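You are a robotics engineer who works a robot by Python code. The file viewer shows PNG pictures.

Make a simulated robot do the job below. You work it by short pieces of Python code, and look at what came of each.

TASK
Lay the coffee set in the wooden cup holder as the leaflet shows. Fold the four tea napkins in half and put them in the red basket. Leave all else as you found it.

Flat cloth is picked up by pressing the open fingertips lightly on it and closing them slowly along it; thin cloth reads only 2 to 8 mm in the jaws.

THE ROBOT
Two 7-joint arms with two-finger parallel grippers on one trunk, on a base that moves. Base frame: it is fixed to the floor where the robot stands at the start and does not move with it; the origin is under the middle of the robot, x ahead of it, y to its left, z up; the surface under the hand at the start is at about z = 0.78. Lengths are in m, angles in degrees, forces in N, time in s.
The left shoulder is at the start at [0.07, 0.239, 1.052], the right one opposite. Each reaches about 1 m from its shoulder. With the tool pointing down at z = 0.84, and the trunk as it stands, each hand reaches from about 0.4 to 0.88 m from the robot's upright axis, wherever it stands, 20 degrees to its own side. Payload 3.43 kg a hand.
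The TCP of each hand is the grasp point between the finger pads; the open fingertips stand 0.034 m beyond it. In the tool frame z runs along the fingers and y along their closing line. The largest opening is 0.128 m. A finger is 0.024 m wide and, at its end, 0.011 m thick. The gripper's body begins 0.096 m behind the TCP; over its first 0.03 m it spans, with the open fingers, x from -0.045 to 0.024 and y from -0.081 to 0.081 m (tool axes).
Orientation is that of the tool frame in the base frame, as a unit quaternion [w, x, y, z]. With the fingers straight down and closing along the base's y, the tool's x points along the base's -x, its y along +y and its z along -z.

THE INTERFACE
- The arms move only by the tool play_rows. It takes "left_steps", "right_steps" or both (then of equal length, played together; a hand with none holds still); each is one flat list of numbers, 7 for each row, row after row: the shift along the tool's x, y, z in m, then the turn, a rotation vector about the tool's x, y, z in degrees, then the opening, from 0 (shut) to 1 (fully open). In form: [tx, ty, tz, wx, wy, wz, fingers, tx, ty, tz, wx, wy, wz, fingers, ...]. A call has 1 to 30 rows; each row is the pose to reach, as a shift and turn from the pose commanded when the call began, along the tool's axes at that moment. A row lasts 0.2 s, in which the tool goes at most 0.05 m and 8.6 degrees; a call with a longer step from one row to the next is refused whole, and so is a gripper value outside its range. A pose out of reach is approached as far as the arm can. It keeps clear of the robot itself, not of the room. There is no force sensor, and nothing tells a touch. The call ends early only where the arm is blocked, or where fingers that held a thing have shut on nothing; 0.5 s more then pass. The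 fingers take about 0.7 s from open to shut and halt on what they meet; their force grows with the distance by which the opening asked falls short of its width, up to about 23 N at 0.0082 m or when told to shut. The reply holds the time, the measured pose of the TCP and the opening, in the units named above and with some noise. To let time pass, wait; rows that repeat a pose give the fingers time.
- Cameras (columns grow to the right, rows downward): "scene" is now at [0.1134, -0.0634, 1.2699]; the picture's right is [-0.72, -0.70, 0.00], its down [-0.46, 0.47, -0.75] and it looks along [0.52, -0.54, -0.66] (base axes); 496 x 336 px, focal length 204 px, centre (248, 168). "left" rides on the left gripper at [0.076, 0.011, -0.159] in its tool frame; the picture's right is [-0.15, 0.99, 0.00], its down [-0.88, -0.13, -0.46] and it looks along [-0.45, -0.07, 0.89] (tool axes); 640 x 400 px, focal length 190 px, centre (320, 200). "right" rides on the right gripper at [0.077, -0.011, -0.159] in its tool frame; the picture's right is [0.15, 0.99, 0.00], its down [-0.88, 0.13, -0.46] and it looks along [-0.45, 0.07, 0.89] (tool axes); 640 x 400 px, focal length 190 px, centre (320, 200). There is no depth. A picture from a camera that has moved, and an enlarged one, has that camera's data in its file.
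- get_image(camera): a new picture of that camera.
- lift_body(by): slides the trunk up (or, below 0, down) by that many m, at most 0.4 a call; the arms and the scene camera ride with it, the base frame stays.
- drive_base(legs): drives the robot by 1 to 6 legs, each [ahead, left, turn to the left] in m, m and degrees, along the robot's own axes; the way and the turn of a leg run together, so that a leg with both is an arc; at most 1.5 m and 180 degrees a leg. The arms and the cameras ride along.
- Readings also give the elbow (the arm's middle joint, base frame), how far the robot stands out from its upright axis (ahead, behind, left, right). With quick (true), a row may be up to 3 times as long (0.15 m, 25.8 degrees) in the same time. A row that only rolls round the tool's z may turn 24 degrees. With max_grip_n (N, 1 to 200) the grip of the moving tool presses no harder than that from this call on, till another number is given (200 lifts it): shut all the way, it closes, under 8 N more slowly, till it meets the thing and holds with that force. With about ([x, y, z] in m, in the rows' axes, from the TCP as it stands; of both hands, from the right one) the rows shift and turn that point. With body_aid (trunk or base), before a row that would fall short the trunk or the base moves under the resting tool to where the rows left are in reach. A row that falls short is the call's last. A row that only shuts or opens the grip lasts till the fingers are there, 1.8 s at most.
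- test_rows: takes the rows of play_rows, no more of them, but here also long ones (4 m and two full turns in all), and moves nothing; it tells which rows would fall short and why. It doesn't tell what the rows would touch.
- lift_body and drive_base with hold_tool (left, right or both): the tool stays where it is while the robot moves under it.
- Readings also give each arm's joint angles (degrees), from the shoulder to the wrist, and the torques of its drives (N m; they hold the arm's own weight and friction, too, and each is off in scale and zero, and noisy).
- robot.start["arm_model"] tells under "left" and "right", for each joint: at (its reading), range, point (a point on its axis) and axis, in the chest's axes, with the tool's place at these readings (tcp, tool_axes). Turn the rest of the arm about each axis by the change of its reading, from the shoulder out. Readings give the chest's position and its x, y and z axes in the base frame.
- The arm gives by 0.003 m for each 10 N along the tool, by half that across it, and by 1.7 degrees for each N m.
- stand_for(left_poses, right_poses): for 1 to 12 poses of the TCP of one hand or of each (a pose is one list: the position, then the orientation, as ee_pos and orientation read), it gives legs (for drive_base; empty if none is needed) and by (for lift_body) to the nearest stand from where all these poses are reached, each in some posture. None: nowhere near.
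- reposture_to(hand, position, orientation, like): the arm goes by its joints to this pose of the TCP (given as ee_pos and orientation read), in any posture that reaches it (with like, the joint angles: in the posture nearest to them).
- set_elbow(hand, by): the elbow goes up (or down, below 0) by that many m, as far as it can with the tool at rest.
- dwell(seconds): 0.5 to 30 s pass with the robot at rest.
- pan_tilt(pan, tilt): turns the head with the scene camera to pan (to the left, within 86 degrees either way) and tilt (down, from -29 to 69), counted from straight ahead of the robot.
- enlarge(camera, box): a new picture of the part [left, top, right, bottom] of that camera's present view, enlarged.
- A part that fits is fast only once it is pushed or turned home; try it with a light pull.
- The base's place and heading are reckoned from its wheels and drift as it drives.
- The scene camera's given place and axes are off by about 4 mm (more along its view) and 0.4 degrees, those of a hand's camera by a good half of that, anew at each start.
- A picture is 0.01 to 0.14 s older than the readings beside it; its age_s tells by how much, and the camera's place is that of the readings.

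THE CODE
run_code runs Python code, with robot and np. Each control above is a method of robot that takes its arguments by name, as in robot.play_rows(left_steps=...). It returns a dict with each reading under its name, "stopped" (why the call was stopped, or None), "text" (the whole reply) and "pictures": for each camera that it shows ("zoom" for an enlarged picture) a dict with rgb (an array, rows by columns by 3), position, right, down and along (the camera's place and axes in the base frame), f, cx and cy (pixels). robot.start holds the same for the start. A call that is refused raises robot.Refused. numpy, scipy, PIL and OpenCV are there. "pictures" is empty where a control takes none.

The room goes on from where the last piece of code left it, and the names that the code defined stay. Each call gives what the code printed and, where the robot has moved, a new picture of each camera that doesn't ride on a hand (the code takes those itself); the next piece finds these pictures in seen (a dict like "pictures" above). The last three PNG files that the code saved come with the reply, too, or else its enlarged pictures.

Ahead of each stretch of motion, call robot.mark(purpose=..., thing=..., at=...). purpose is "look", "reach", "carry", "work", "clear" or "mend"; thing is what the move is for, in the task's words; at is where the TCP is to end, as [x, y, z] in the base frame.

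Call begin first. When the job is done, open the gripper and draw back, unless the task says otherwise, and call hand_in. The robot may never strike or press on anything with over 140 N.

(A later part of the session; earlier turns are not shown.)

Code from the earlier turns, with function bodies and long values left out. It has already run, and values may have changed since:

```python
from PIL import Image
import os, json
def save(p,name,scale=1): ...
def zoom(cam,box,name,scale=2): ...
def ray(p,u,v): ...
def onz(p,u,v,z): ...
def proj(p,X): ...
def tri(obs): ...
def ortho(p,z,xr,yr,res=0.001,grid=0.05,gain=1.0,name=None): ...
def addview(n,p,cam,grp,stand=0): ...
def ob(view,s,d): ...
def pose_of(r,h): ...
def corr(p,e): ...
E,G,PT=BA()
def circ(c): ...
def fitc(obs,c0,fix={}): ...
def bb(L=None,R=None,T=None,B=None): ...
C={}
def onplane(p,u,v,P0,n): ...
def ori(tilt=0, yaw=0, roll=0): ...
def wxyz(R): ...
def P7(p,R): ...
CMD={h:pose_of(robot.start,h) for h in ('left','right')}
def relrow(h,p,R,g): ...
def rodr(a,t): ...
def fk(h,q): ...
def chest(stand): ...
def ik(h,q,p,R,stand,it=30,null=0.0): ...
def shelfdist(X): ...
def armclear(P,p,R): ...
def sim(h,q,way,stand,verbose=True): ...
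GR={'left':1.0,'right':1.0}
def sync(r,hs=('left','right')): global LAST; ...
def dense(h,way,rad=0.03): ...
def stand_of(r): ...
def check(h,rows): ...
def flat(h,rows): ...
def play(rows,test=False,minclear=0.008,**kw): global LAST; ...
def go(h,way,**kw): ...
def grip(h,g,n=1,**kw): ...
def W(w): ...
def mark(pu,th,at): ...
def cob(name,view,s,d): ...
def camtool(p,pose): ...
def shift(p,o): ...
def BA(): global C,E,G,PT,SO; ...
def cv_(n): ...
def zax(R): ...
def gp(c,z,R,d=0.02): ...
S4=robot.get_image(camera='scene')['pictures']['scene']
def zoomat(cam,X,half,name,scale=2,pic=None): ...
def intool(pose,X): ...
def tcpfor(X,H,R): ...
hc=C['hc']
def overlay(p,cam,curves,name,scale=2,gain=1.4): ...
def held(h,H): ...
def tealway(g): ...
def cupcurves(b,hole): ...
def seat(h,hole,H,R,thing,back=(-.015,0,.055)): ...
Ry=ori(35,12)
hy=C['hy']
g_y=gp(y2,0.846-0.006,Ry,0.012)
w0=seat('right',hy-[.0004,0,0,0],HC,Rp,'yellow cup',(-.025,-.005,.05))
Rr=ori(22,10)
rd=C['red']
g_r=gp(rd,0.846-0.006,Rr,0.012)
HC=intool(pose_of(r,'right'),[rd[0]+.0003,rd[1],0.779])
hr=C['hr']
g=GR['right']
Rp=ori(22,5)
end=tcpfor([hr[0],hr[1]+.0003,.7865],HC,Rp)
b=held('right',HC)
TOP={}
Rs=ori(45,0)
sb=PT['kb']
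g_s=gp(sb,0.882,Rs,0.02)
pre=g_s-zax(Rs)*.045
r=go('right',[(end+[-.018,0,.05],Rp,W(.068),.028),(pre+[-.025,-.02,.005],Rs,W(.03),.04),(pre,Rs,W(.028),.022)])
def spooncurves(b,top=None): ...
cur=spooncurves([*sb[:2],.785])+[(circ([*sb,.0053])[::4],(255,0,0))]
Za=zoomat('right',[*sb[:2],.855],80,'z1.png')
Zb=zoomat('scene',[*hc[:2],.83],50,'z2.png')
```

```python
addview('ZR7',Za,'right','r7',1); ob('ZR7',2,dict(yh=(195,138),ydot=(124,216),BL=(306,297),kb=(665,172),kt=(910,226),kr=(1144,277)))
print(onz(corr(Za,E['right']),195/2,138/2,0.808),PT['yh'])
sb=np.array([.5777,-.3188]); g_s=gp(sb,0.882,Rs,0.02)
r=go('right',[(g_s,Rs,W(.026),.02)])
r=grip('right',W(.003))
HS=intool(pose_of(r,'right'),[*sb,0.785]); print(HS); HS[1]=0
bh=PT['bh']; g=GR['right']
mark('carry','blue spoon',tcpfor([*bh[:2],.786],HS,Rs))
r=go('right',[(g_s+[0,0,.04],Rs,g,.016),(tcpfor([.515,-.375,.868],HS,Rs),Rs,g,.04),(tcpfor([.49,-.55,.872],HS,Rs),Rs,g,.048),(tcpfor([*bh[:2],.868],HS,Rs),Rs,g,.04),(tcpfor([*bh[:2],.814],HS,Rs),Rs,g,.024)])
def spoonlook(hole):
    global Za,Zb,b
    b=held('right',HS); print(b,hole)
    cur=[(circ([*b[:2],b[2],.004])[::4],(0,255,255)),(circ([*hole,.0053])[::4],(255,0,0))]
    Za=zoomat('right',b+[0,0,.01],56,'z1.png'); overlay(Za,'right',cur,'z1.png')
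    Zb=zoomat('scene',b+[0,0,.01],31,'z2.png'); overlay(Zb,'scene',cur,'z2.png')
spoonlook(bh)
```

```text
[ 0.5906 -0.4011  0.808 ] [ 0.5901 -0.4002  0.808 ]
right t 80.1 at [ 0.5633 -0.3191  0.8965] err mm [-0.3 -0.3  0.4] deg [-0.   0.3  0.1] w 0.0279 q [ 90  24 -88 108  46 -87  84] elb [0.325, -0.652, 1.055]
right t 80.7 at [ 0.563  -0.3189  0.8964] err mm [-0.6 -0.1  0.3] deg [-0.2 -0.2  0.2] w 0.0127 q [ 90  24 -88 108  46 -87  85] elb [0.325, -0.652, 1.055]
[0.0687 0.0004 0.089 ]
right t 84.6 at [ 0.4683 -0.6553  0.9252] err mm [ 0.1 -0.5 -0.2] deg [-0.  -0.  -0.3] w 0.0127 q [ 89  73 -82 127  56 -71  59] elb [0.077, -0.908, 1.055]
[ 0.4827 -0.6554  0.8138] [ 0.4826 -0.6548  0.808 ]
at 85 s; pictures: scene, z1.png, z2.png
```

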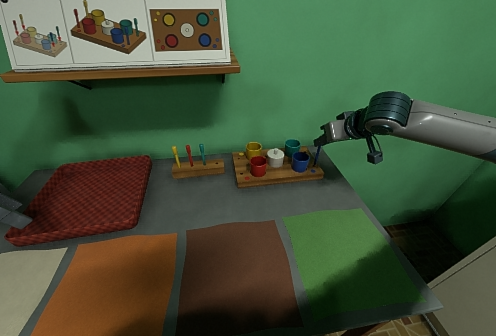

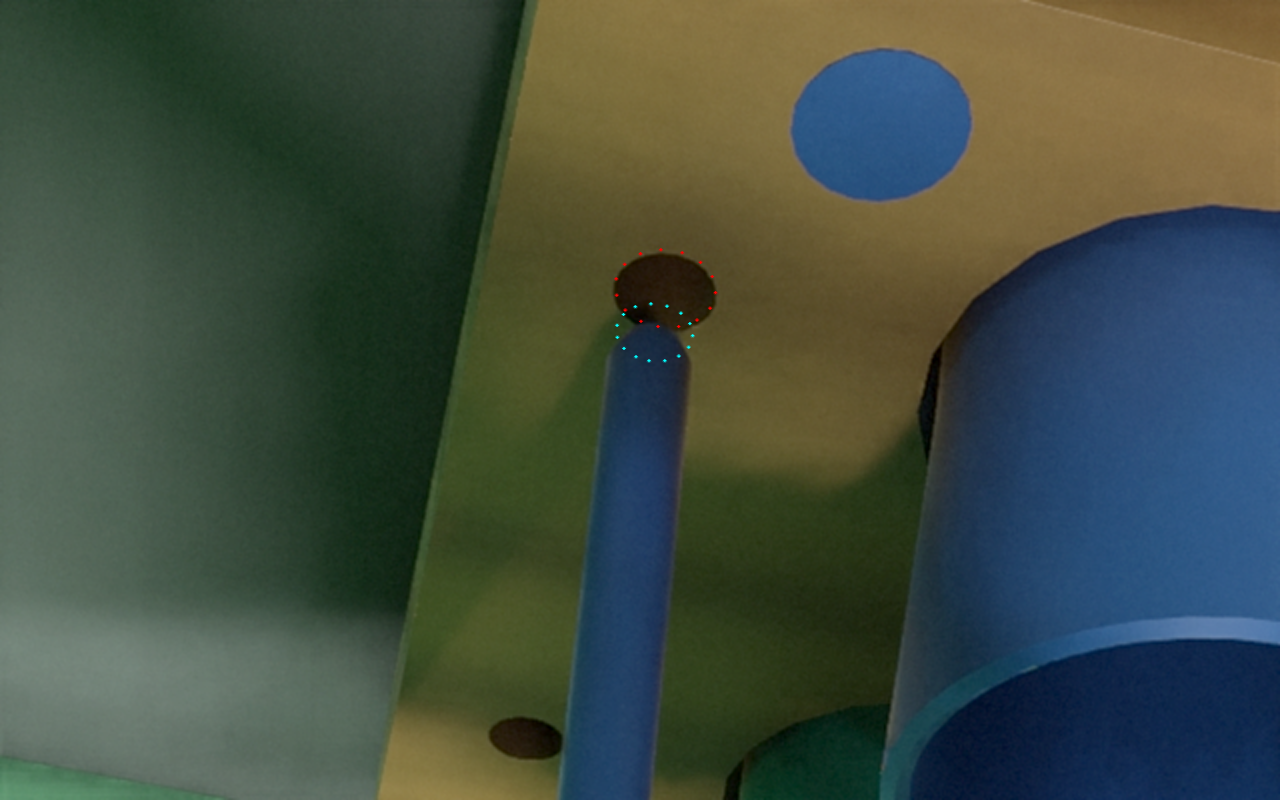

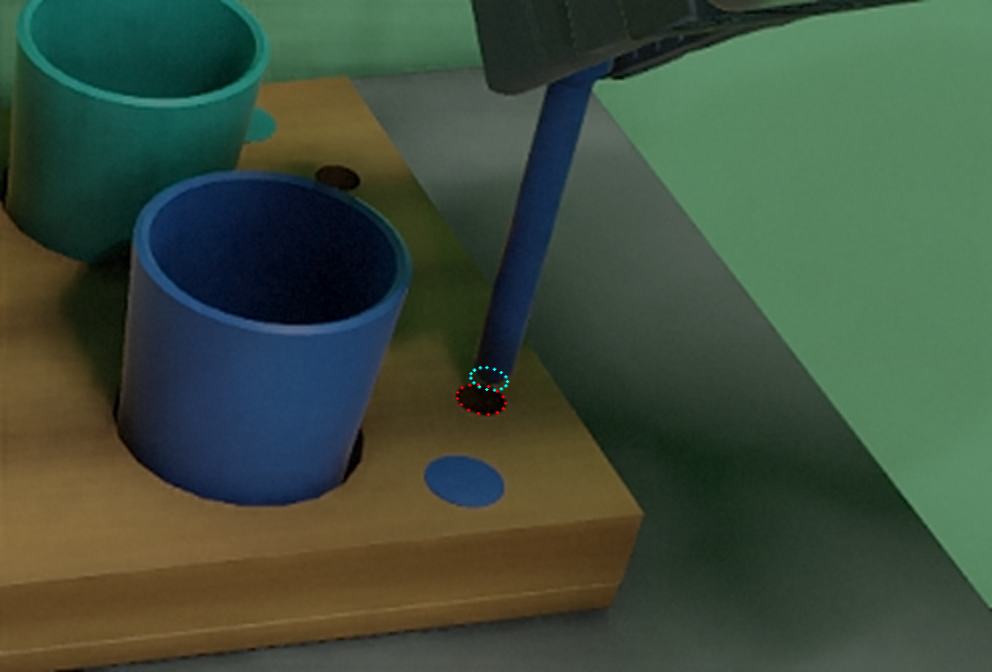

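```python
def spoonfix(hole,ha,la,hb_,lb):
    planes=[]
    for P,cam,h,l in [(Za,'right',ha,la),(Zb,'scene',hb_,lb)]:
        q=corr(P,E[cam]); Hh=onz(q,h[0]/2,h[1]/2,hole[2]); print(cam,'hole seen off by',np.round((Hh-hole)*1000,1))
        o,d1=ray(q,l[0]/2,l[1]/2); o,d2=ray(q,l[2]/2,l[3]/2); n=np.cross(d1,d2); n/=np.linalg.norm(n); planes.append((n,n@(o-(Hh-hole))))
    def at(z): return np.linalg.solve(np.array([p[0][:2] for p in planes]),np.array([p[1]-p[0][2]*z for p in planes]))
    print('normals',[p[0].round(2) for p in planes])
    for z in (.816,.84,.87): print(z,'axis off hole mm',np.round((at(z)-hole[:2])*1000,1))
    return at(.816)-hole[:2]
off=spoonfix(bh,(664.5,292),(647.5,370,606.5,790),(481,399),(498,360,566.5,100))
```

```text
right hole seen off by [ 0.4 -0.   0. ]
scene hole seen off by [ 0.2 -0.   0. ]
normals [array([ 0.07, -1.  ,  0.01]), array([-0.6 , -0.8 ,  0.01])]
0.816 axis off hole mm [-0.9 -1. ]
0.84 axis off hole mm [-0.9 -0.7]
0.87 axis off hole mm [-0.9 -0.4]
at 85 s; pictures: none, as the robot has not moved
```

```python
def insert(off,z=.7855):
    p0=CMD['right'][0]; p1=p0-[off[0],off[1],0]; end=p1+[0,0,z-.814]
    r=go('right',[(p1-[0,0,.002],CMD['right'][1],GR['right'],.003),(p1-[0,0,.012],CMD['right'][1],GR['right'],.006),(end,CMD['right'][1],GR['right'],.009)])
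    print('tip at',held('right',HS))
insert(off)
Za=zoomat('right',[*bh[:2],.845],80,'z1.png')
Zb=zoomat('scene',[*bh[:2],.845],31,'z2.png')
```

```text
right t 86.1 at [ 0.4696 -0.6535  0.8983] err mm [0.4 0.3 1.4] deg [-0.1 -0.1 -0.3] w 0.0127 q [ 86  72 -83 127  52 -69  61] elb [0.078, -0.907, 1.046]
tip at [ 0.4842 -0.6538  0.7869]
at 86 s; pictures: scene, z1.png, z2.png
```

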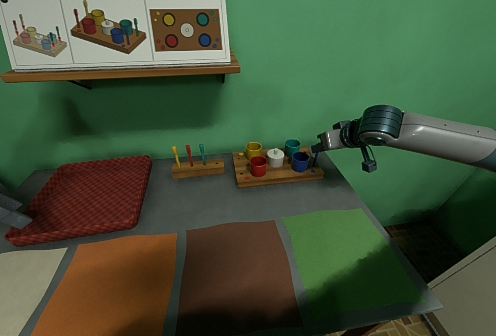

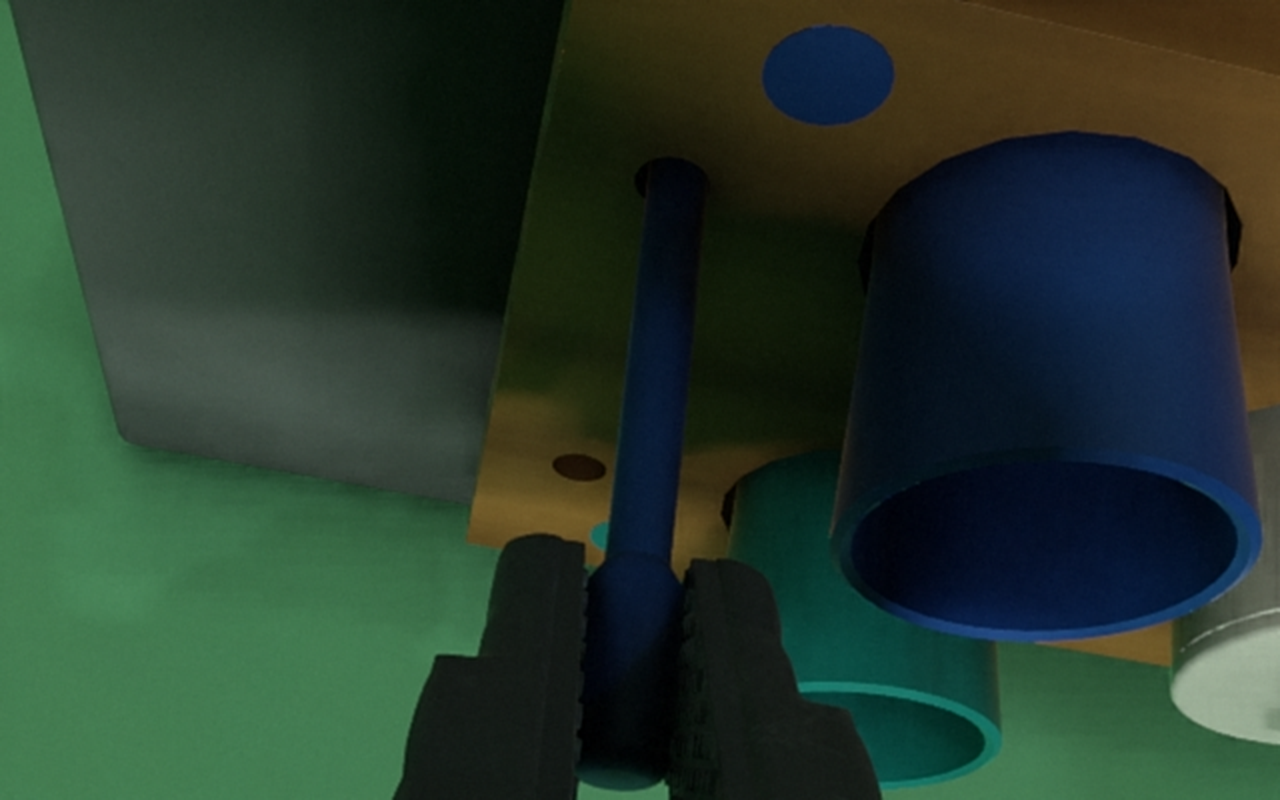

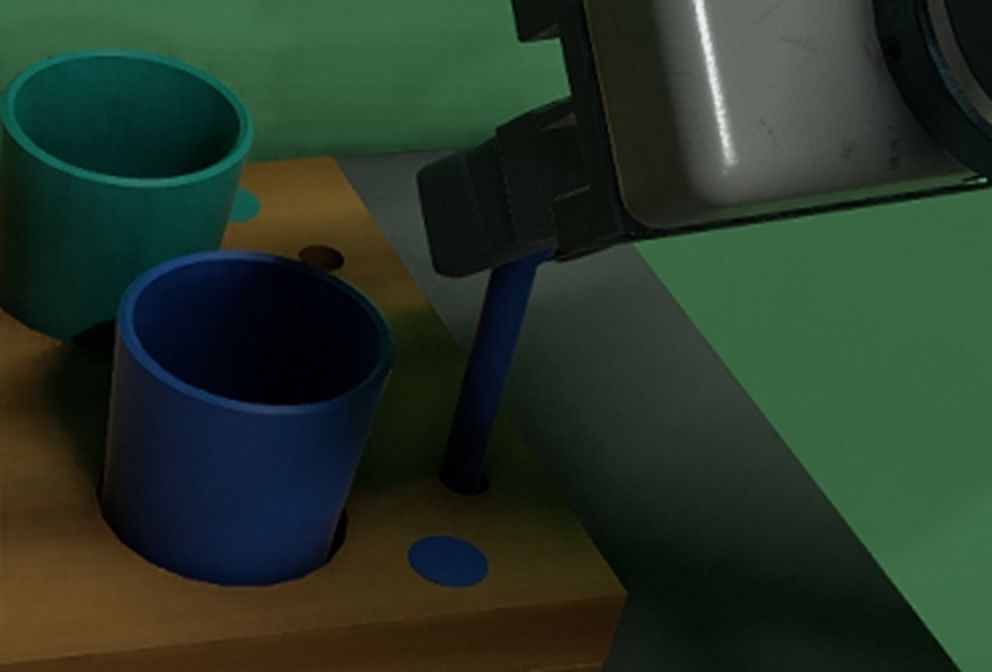

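```python
def release_spoon(name):
    p0,R=CMD['right']; mark('clear',name,p0+[-.03,0,.045])
    play({'right':[(p0+[0,0,.001],R,W(.03))]*2})
    return (p0+[-.03,0,.045],R,W(.03),.025)
def take_spoon(w0,name,s,R,via=[]):
    global HS
    g_s=gp(s,0.882,R,0.02); mark('reach',name,g_s)
    go('right',[w0]+via+[(g_s-zax(R)*.06,R,W(.028),.048),(g_s-zax(R)*.035,R,W(.027),.025),(g_s,R,W(.026),.018)])
    r=grip('right',W(.003)); assert r['right_grip_width']>.011
    HS=intool(pose_of(r,'right'),[*s[:2],0.785]); print(HS); HS[1]=0
    return (g_s+[0,0,.04],R,GR['right'],.016)
w0=release_spoon('blue spoon')
w1=take_spoon(w0,'teal spoon',[.5815,-.2749],Rs)
th=PT['th']; g=GR['right']
mark('carry','teal spoon',tcpfor([*th[:2],.786],HS,Rs))
r=go('right',[w1,(tcpfor([.535,-.36,.87],HS,Rs),Rs,g,.04),(tcpfor([.545,-.47,.882],HS,Rs),Rs,g,.048),(tcpfor([.56,-.6,.878],HS,Rs),Rs,g,.048),(tcpfor([*th[:2],.868],HS,Rs),Rs,g,.035),(tcpfor([*th[:2],.814],HS,Rs),Rs,g,.024)])
spoonlook(th)
```

```text
right t 86.9 at [ 0.4692 -0.6535  0.8978] err mm [ 0.   0.3 -0.1] deg [-0.2 -0.   0.3] w 0.0298 q [ 86  73 -83 127  52 -68  61] elb [0.077, -0.908, 1.046]
right t 90.4 at [ 0.5675 -0.2741  0.896 ] err mm [ 0.1  0.8 -0.1] deg [-0.2  0.1 -0.2] w 0.0267 q [ 90  18 -88 103  46 -88  85] elb [0.338, -0.608, 1.053]
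right t 91.4 at [ 0.5675 -0.2739  0.8959] err mm [ 0.1  1.  -0.2] deg [-0.2  0.1 -0.1] w 0.0127 q [ 90  18 -88 103  46 -88  85] elb [0.338, -0.607, 1.053]
[ 0.0684 -0.0006  0.0884]
right t 95.5 at [ 0.5546 -0.6622  0.9249] err mm [ 0.3 -0.3  0. ] deg [-0.1  0.2 -0. ] w 0.0127 q [ 89  65 -82 111  58 -67  52] elb [0.132, -0.882, 1.053]
[ 0.5683 -0.6624  0.814 ] [ 0.5684 -0.6619  0.808 ]
at 96 s; pictures: scene, z1.png, z2.png
```

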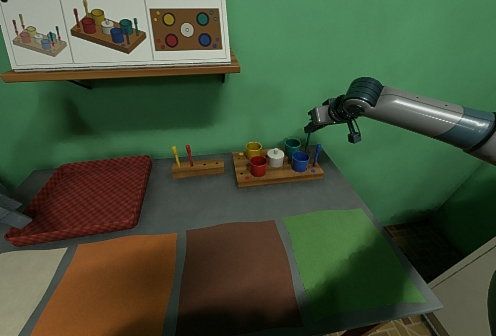

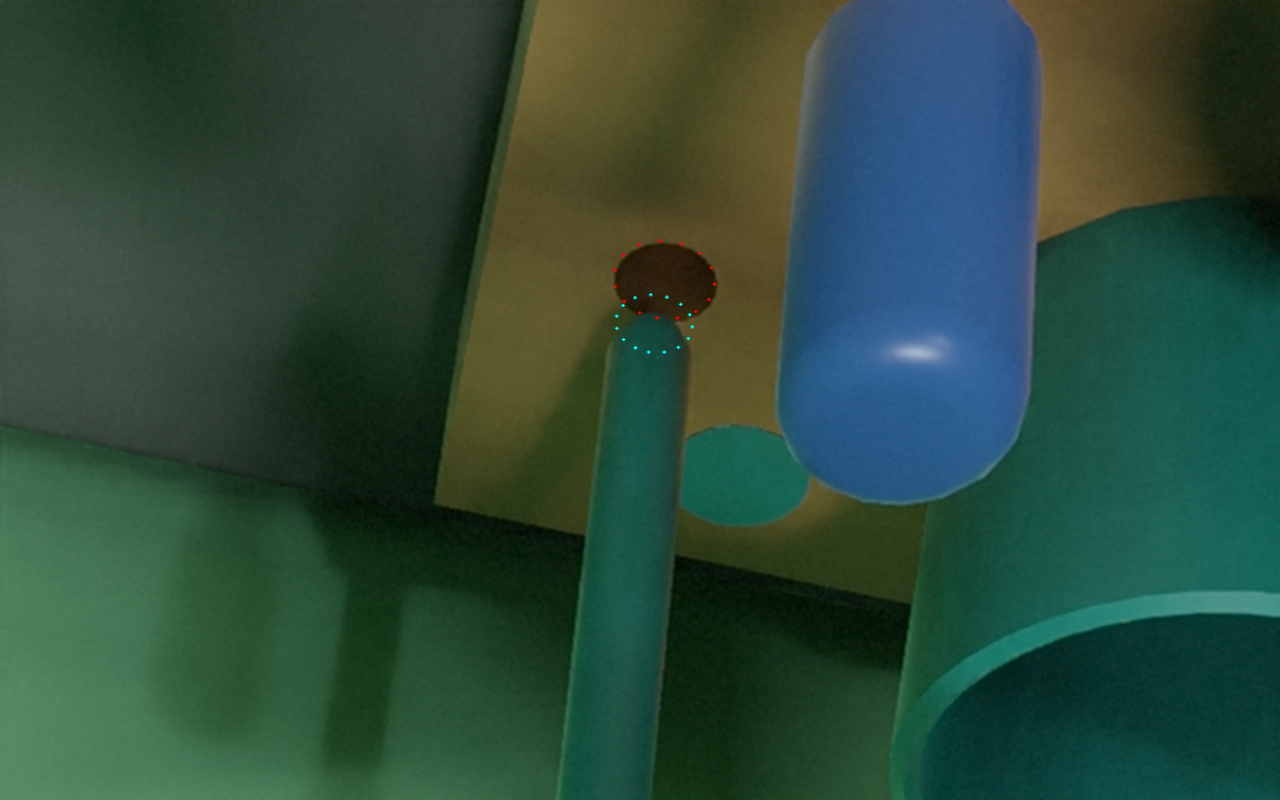

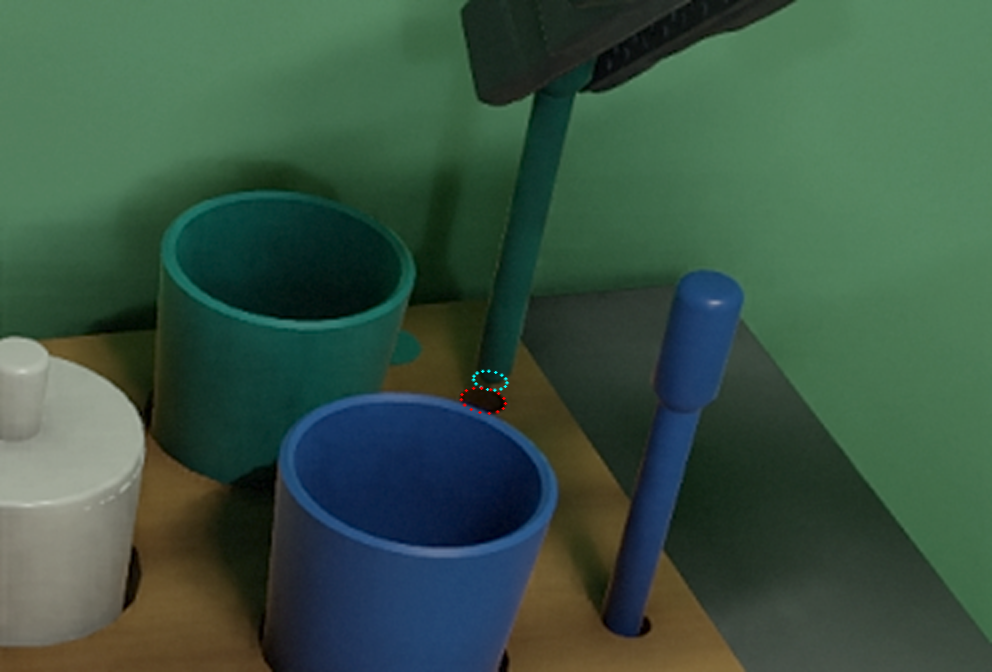

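```python
off=spoonfix(th,(665.5,282),(648,360,605,790),(483,400),(497,362,552,115))
assert np.linalg.norm(off)<.003
insert(off*0.8)
assert held('right',HS)[2]<.7895
Za=zoomat('right',[*th[:2],.845],80,'z3.png')
```

```text
right hole seen off by [0.2 0.2 0. ]
scene hole seen off by [ 0.2 -0.   0. ]
normals [array([ 0.07, -1.  ,  0.01]), array([-0.55, -0.84,  0.  ])]
0.816 axis off hole mm [-0.8 -1. ]
0.84 axis off hole mm [-1.  -0.8]
0.87 axis off hole mm [-1.2 -0.5]
right t 97.0 at [ 0.5548 -0.6605  0.8978] err mm [-0.1  0.6  1.4] deg [-0.1  0.1 -0. ] w 0.0127 q [ 86  65 -82 112  55 -65  54] elb [0.131, -0.8821, 1.041]
tip at [ 0.5688 -0.6607  0.7869]
at 97 s; pictures: scene, z3.png
```

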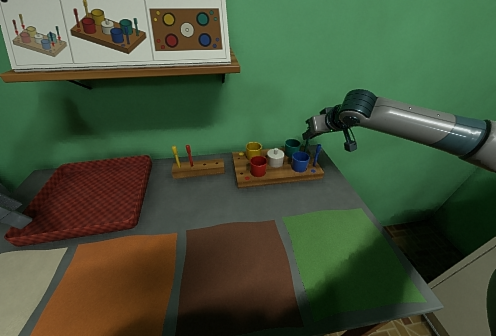

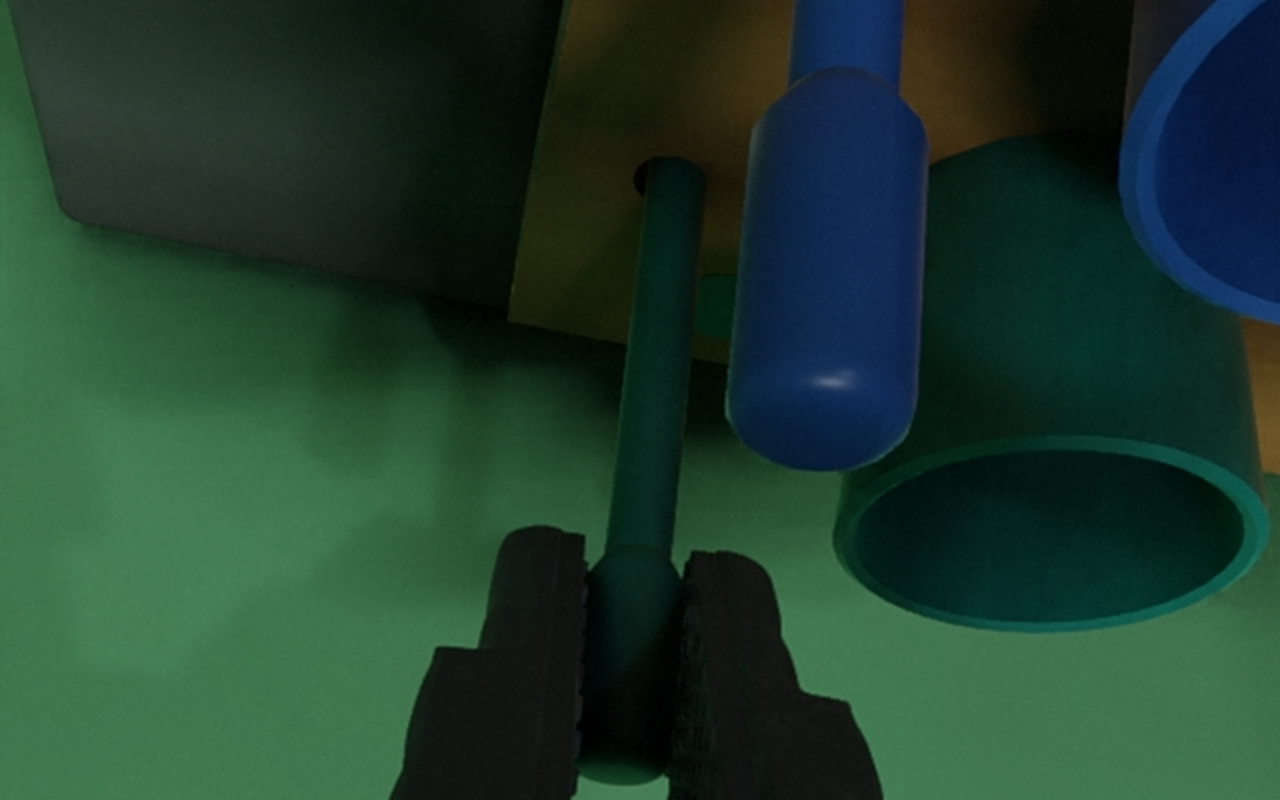

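```python
w0=release_spoon('teal spoon')
Rs2=ori(50,3)
w1=take_spoon(w0,'yellow spoon',[.5896,-.1873],Rs2)
yh=np.array([.5900,-.4007,.808]); g=GR['right']
w1=(w1[0]-[0,0,.004],)+w1[1:]
mark('carry','yellow spoon',tcpfor([*yh[:2],.786],HS,Rs2))
r=go('right',[w1,(tcpfor([.553,-.2,.826],HS,Rs2),Rs2,g,.03),(tcpfor([.556,-.29,.826],HS,Rs2),Rs2,g,.045),(tcpfor([*yh[:2],.824],HS,Rs2),Rs2,g,.035),(tcpfor([*yh[:2],.814],HS,Rs2),Rs2,g,.012)])
spoonlook(yh)
```

```text
right t 97.7 at [ 0.5551 -0.6609  0.8969] err mm [ 0.2  0.2 -0.5] deg [-0.2  0.2 -0.1] w 0.0298 q [ 86  65 -82 112  55 -65  54] elb [0.131, -0.8821, 1.041]
right t 102.1 at [ 0.5738 -0.1876  0.8946] err mm [-0.5  0.5 -0.3] deg [ 0.1  0.1 -0.2] w 0.0267 q [ 88   8 -88  96  38 -88  86] elb [0.349, -0.534, 1.038]
right t 102.6 at [ 0.5746 -0.1877  0.8953] err mm [0.3 0.4 0.4] deg [ 0.   0.2 -0.1] w 0.0127 q [ 88   8 -88  96  38 -88  86] elb [0.349, -0.534, 1.038]
[ 0.0746 -0.0004  0.0827]
right t 105.2 at [ 0.5746 -0.4014  0.9246] err mm [-0.   0.1  0.4] deg [ 0.   0.2 -0.1] w 0.0127 q [ 90  36 -85 113  43 -81  77] elb [0.286, -0.732, 1.052]
[ 0.5896 -0.4006  0.8143] [ 0.59   -0.4007  0.808 ]
at 105 s; pictures: scene, z1.png, z2.png
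```

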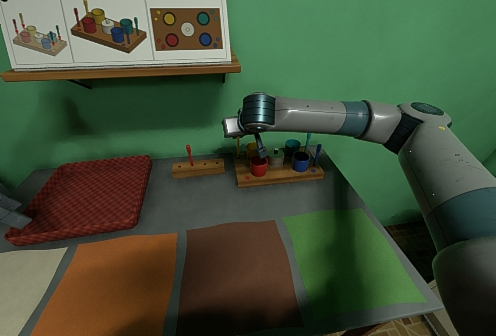

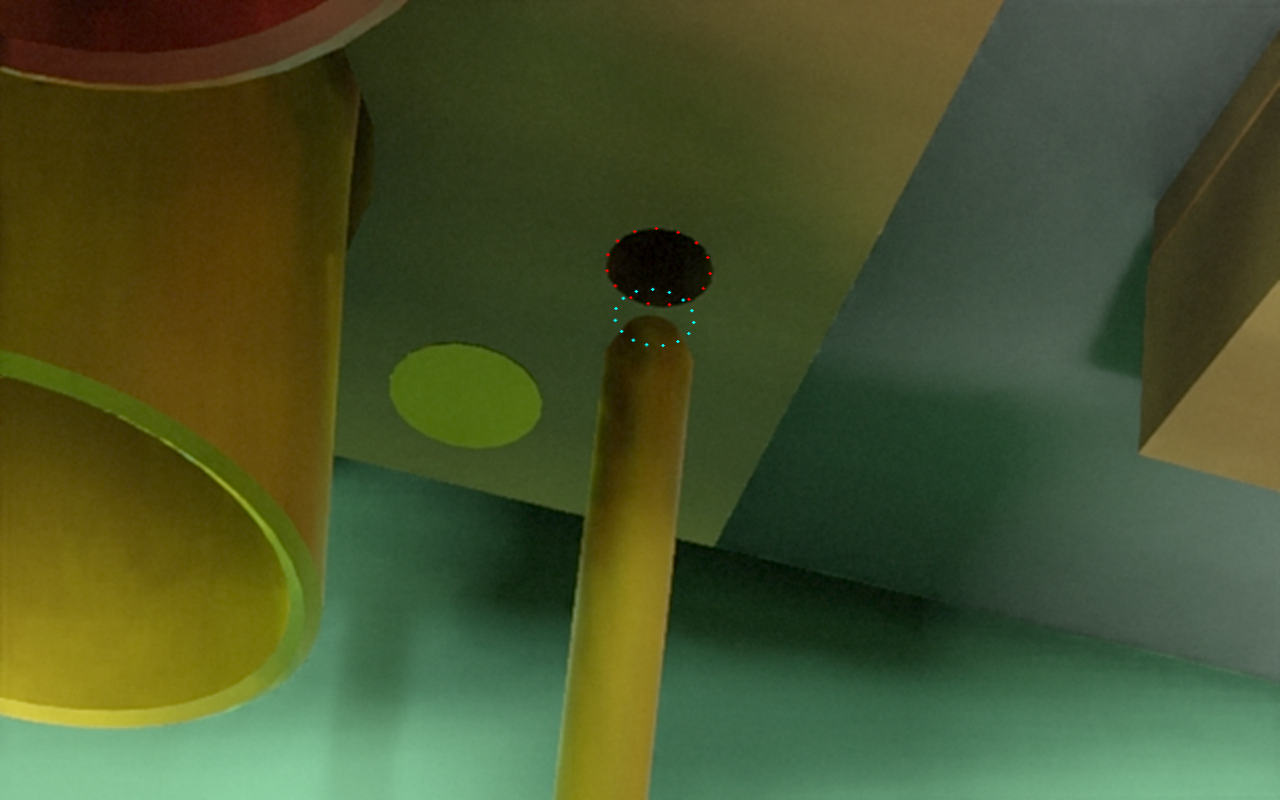

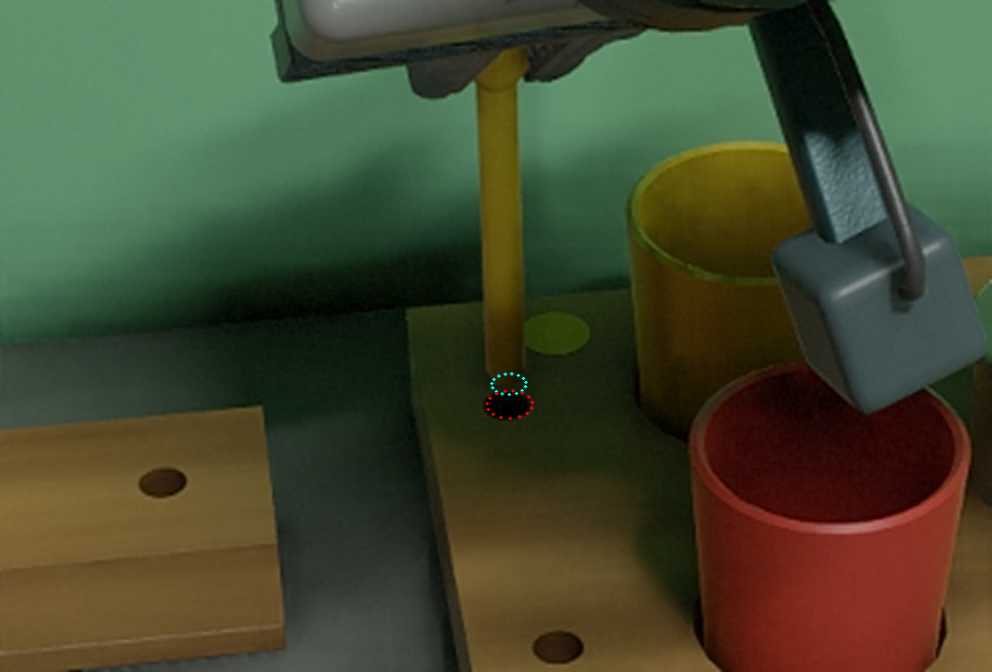

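```python
off=spoonfix(yh,(660,267),(648,375,603,790),(508,405),(505,360,497.5,110))
insert(np.array([-.0003,0.0002]))
assert held('right',HS)[2]<.7895
Za=zoomat('right',[*yh[:2],.845],80,'z3.png')
```

```text
right hole seen off by [-0.1  0.1  0. ]
scene hole seen off by [-0.1  0.4  0. ]
normals [array([ 0.12, -0.99,  0.01]), array([-0.19, -0.98, -0.  ])]
0.816 axis off hole mm [1.2 0.2]
0.84 axis off hole mm [0.7 0.2]
0.87 axis off hole mm [0.  0.3]
right t 107.5 at [ 0.5748 -0.4011  0.8964] err mm [-0.1  0.6  0.7] deg [ 0.   0.1 -0.1] w 0.0127 q [ 87  36 -86 113  40 -80  78] elb [0.286, -0.733, 1.034]
tip at [ 0.5901 -0.4003  0.7861]
at 108 s; pictures: scene, z3.png
```

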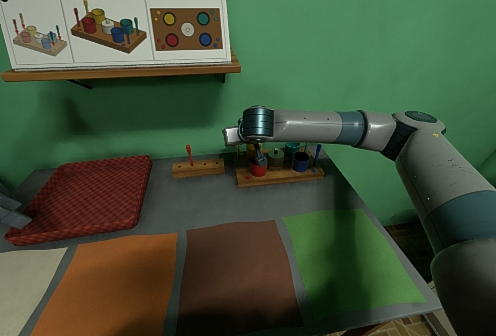

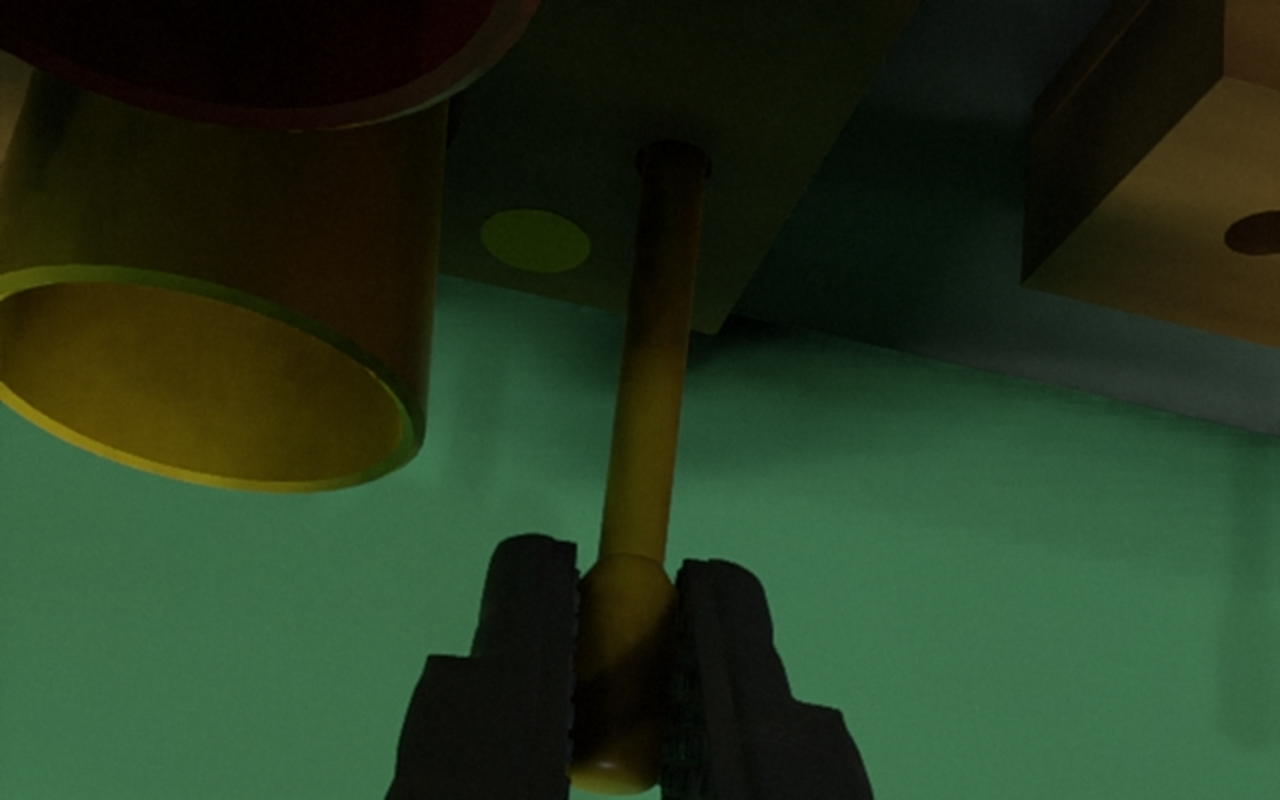

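```python
w0=release_spoon('yellow spoon')
Rs3=ori(47,2)
w1=take_spoon(w0,'red spoon',[.5855,-.2312],Rs3)
rh=np.array([.5039,-.3935,.808]); g=GR['right']
w1=(w1[0]-[0,0,.004],)+w1[1:]
mark('carry','red spoon',tcpfor([*rh[:2],.786],HS,Rs3))
r=go('right',[w1,(tcpfor([.53,-.32,.827],HS,Rs3),Rs3,g,.045),(tcpfor([*rh[:2],.824],HS,Rs3),Rs3,g,.035),(tcpfor([*rh[:2],.814],HS,Rs3),Rs3,g,.012)])
spoonlook(rh)
```

```text
right t 108.9 at [ 0.5748 -0.401   0.897 ] err mm [-0.1  0.7  0.3] deg [-0.1  0.  -0.1] w 0.0298 q [ 87  36 -86 114  40 -80  78] elb [0.286, -0.732, 1.034]
right t 111.2 at [ 0.5705 -0.2311  0.8959] err mm [-0.4  0.6  0.3] deg [ 0. -0.  0.] w 0.0267 q [ 89  13 -87 100  42 -88  85] elb [0.345, -0.573, 1.044]
right t 111.8 at [ 0.5712 -0.2312  0.8958] err mm [0.3 0.5 0.2] deg [-0.1  0.1 -0. ] w 0.0127 q [ 89  13 -87 100  42 -88  85] elb [0.345, -0.573, 1.044]
[ 0.0712 -0.0003  0.0861]
right t 114.1 at [ 0.4899 -0.3937  0.9251] err mm [0.4 0.3 0.3] deg [-0.1  0.1 -0. ] w 0.0127 q [ 90  36 -84 127  47 -92  85] elb [0.284, -0.736, 1.056]
[ 0.5042 -0.3934  0.8143] [ 0.5039 -0.3935  0.808 ]
at 114 s; pictures: scene, z1.png, z2.png
```

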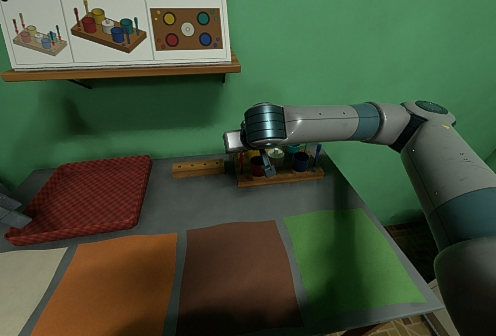

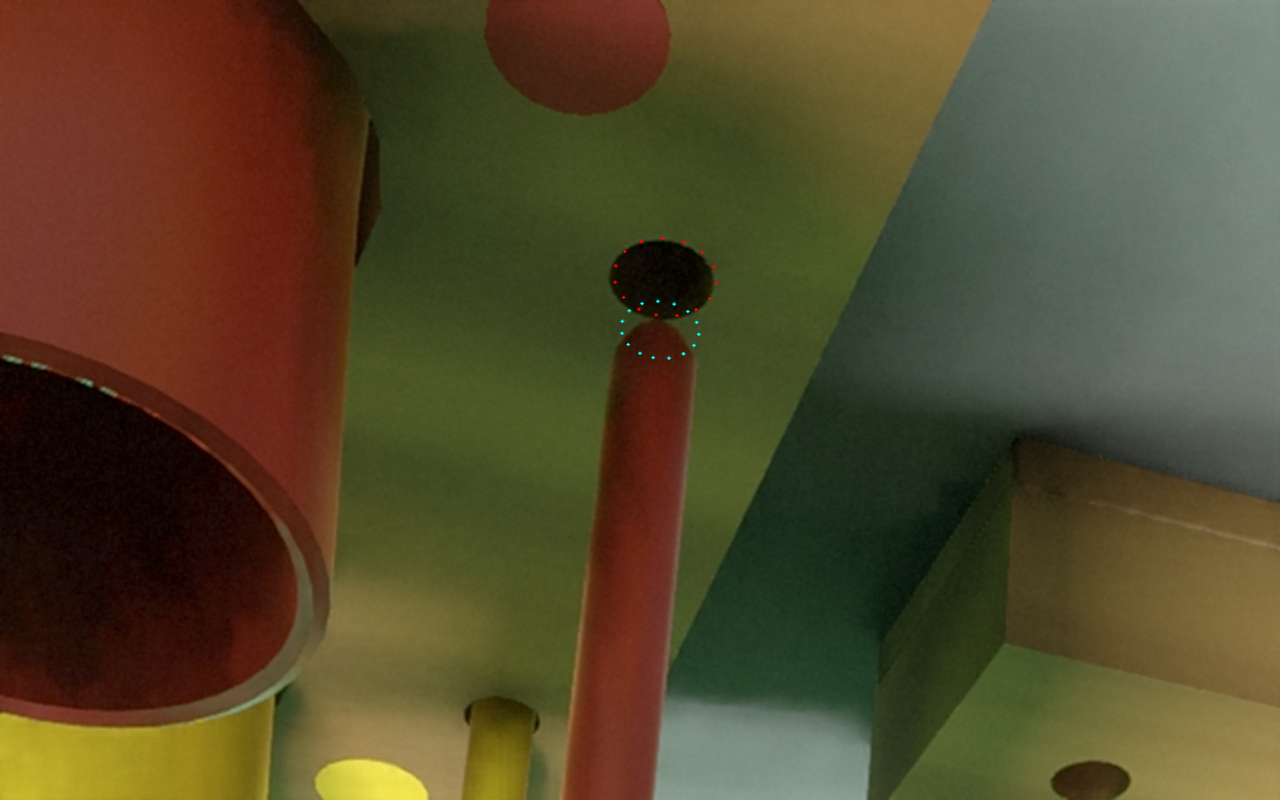

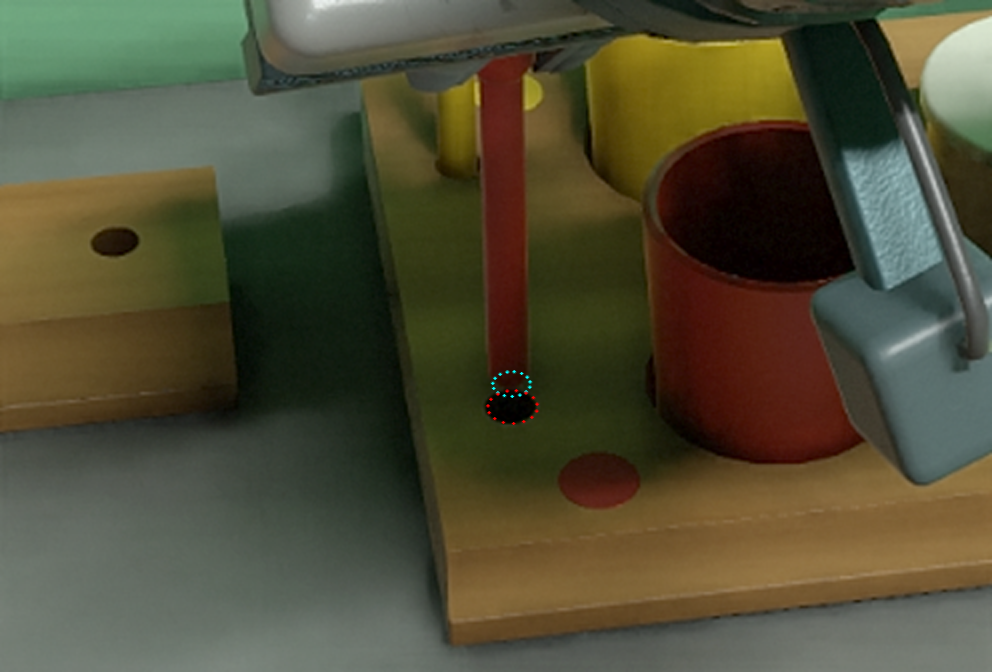

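```python
insert(np.array([-.0003,0.0002]),z=.785)
assert held('right',HS)[2]<.7895
Za=zoomat('right',[*rh[:2],.845],80,'z3.png')
ortho(corr(S4,E['scene']),0.780,(-0.05,0.80),(-0.8,0.45),gain=1.5,name='o1.png')
ortho(cv_('L1'),0.780,(-0.05,0.80),(-0.8,0.45),gain=1.5,name='o2.png');
```

```text
right t 115.5 at [ 0.4898 -0.3934  0.8977] err mm [0.  0.8 1.9] deg [-0.1 -0.  -0. ] w 0.0127 q [ 87  36 -85 127  43 -92  86] elb [0.284, -0.736, 1.037]
tip at [ 0.5043 -0.3931  0.7869]
at 115 s; pictures: scene, z3.png, o1.png, o2.png
```

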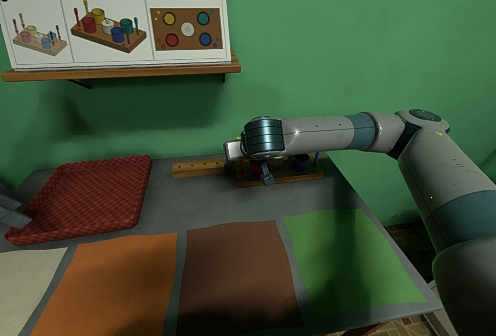

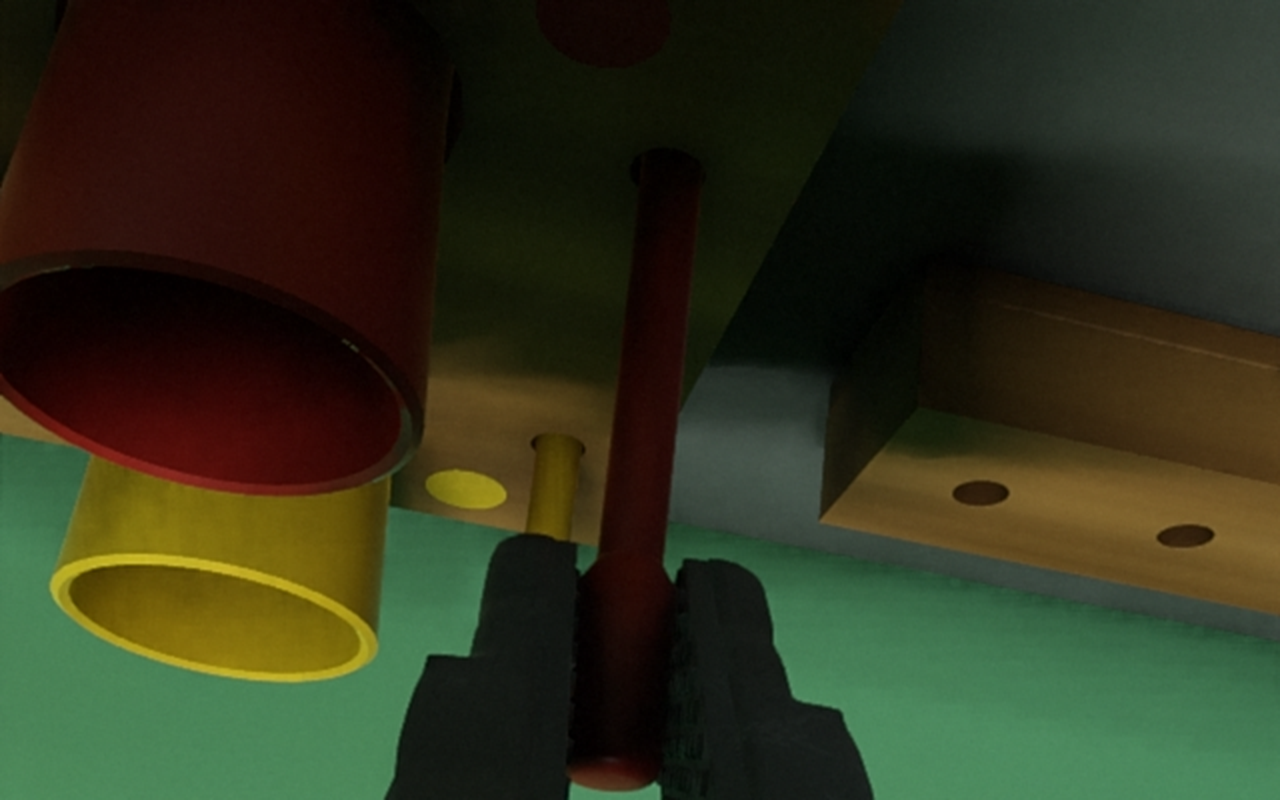

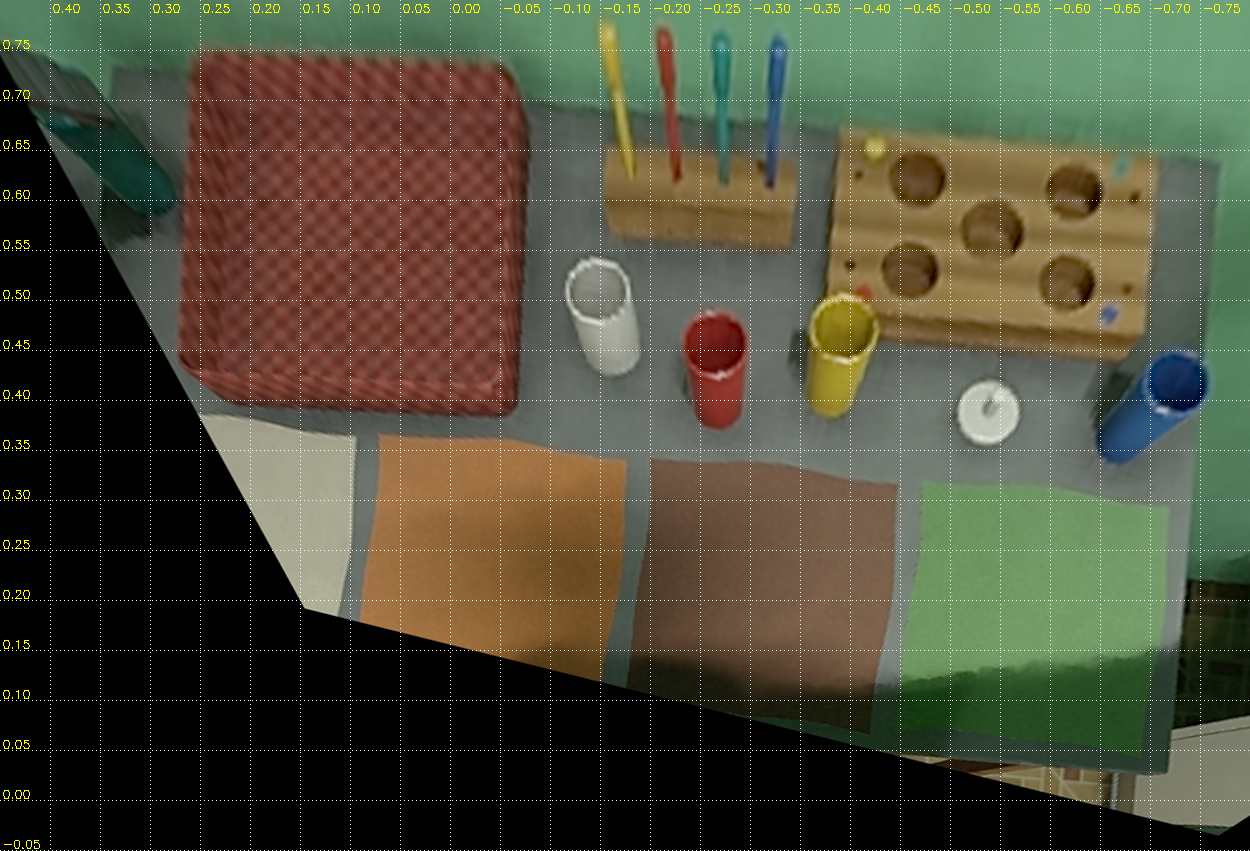

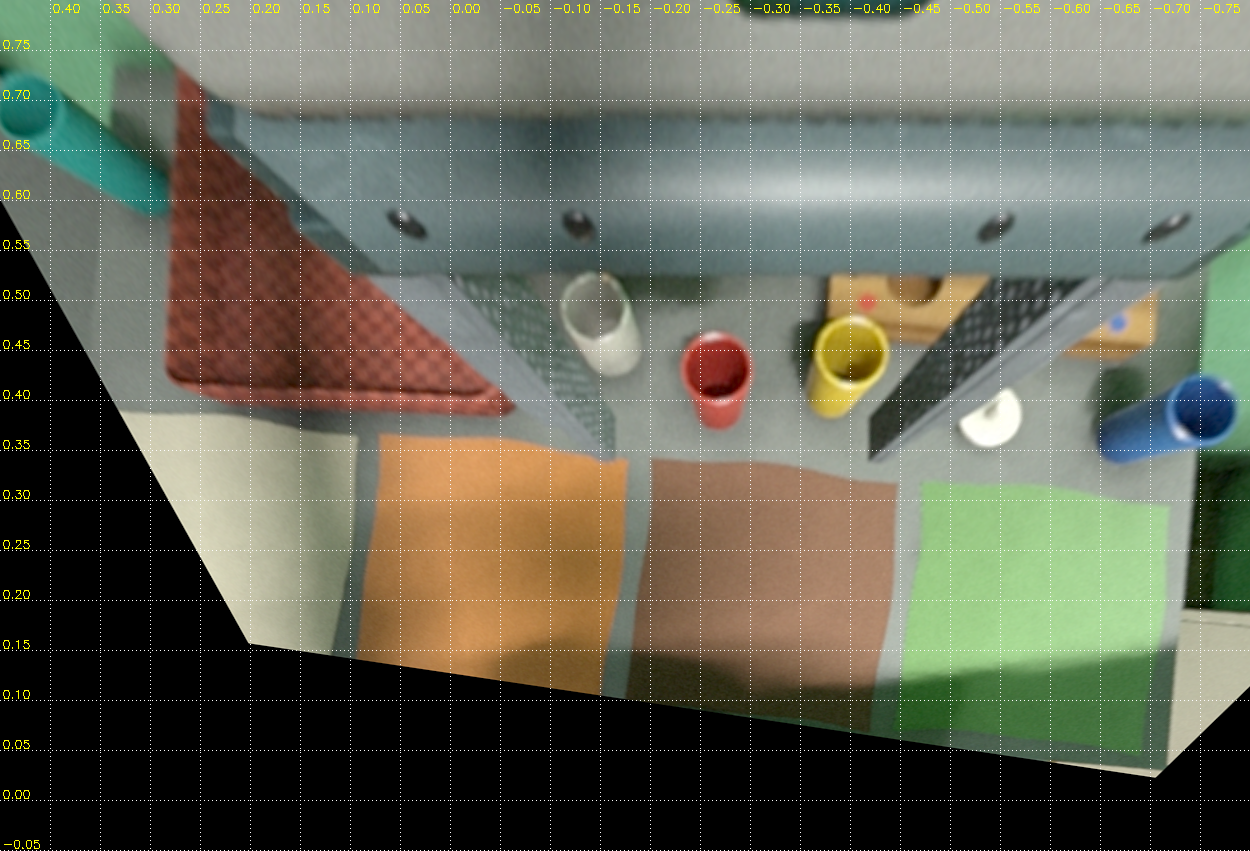

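```python
L3=robot.get_image(camera='left')['pictures']['left']; save(L3,'left3.png',2)
q=cv_('R1')
for uv in [(800,25),(815,0),(1060,110),(1115,25),(1078,20)]: print('base',[onz(q,uv[0]/2,uv[1]/2,z)[:2] for z in (0.15,0.25,0.35)])
print('leg foot',onz(q,672/2,178/2,0.0))
print('leg',tri([(q,672/2,178/2),(cv_('S3'),1160/3,965/3)]))
for z in (.81,.815,.82):
    ortho(cv_('S2'),z,(0.33,0.78),(-0.12,0.33),gain=1.6,res=.001,name='a.png'); a=np.array(Image.open('a.png'))
    b_=ortho(corr(S4,E['scene']),z,(0.33,0.78),(-0.12,0.33),gain=1.6,res=.001)
    c_=ortho(cv_('L0'),z,(0.33,0.78),(-0.12,0.33),gain=1.6,res=.001)
    if z==.815: Image.fromarray(np.concatenate([a,b_,c_],1)).save('o1.png')
os.remove('a.png')
```

```text
base [array([-0.1971, -0.5108]), array([-0.1611, -0.5375]), array([-0.1251, -0.5642])]
base [array([-0.2353, -0.4942]), array([-0.1954, -0.5226]), array([-0.1556, -0.551 ])]
base [array([-0.1453,  0.0758]), array([-0.1145, -0.0102]), array([-0.0837, -0.0962])]
base [array([-0.2832,  0.0965]), array([-0.2385,  0.0084]), array([-0.1938, -0.0797])]
base [array([-0.2797,  0.0204]), array([-0.2354, -0.06  ]), array([-0.191 , -0.1404])]
leg foot [ 0.0812 -0.702   0.    ]
leg (array([ 0.0872, -0.7409,  0.5035]), [0.0292, 0.0292])
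at 115 s; pictures: left3.png, o1.png
```

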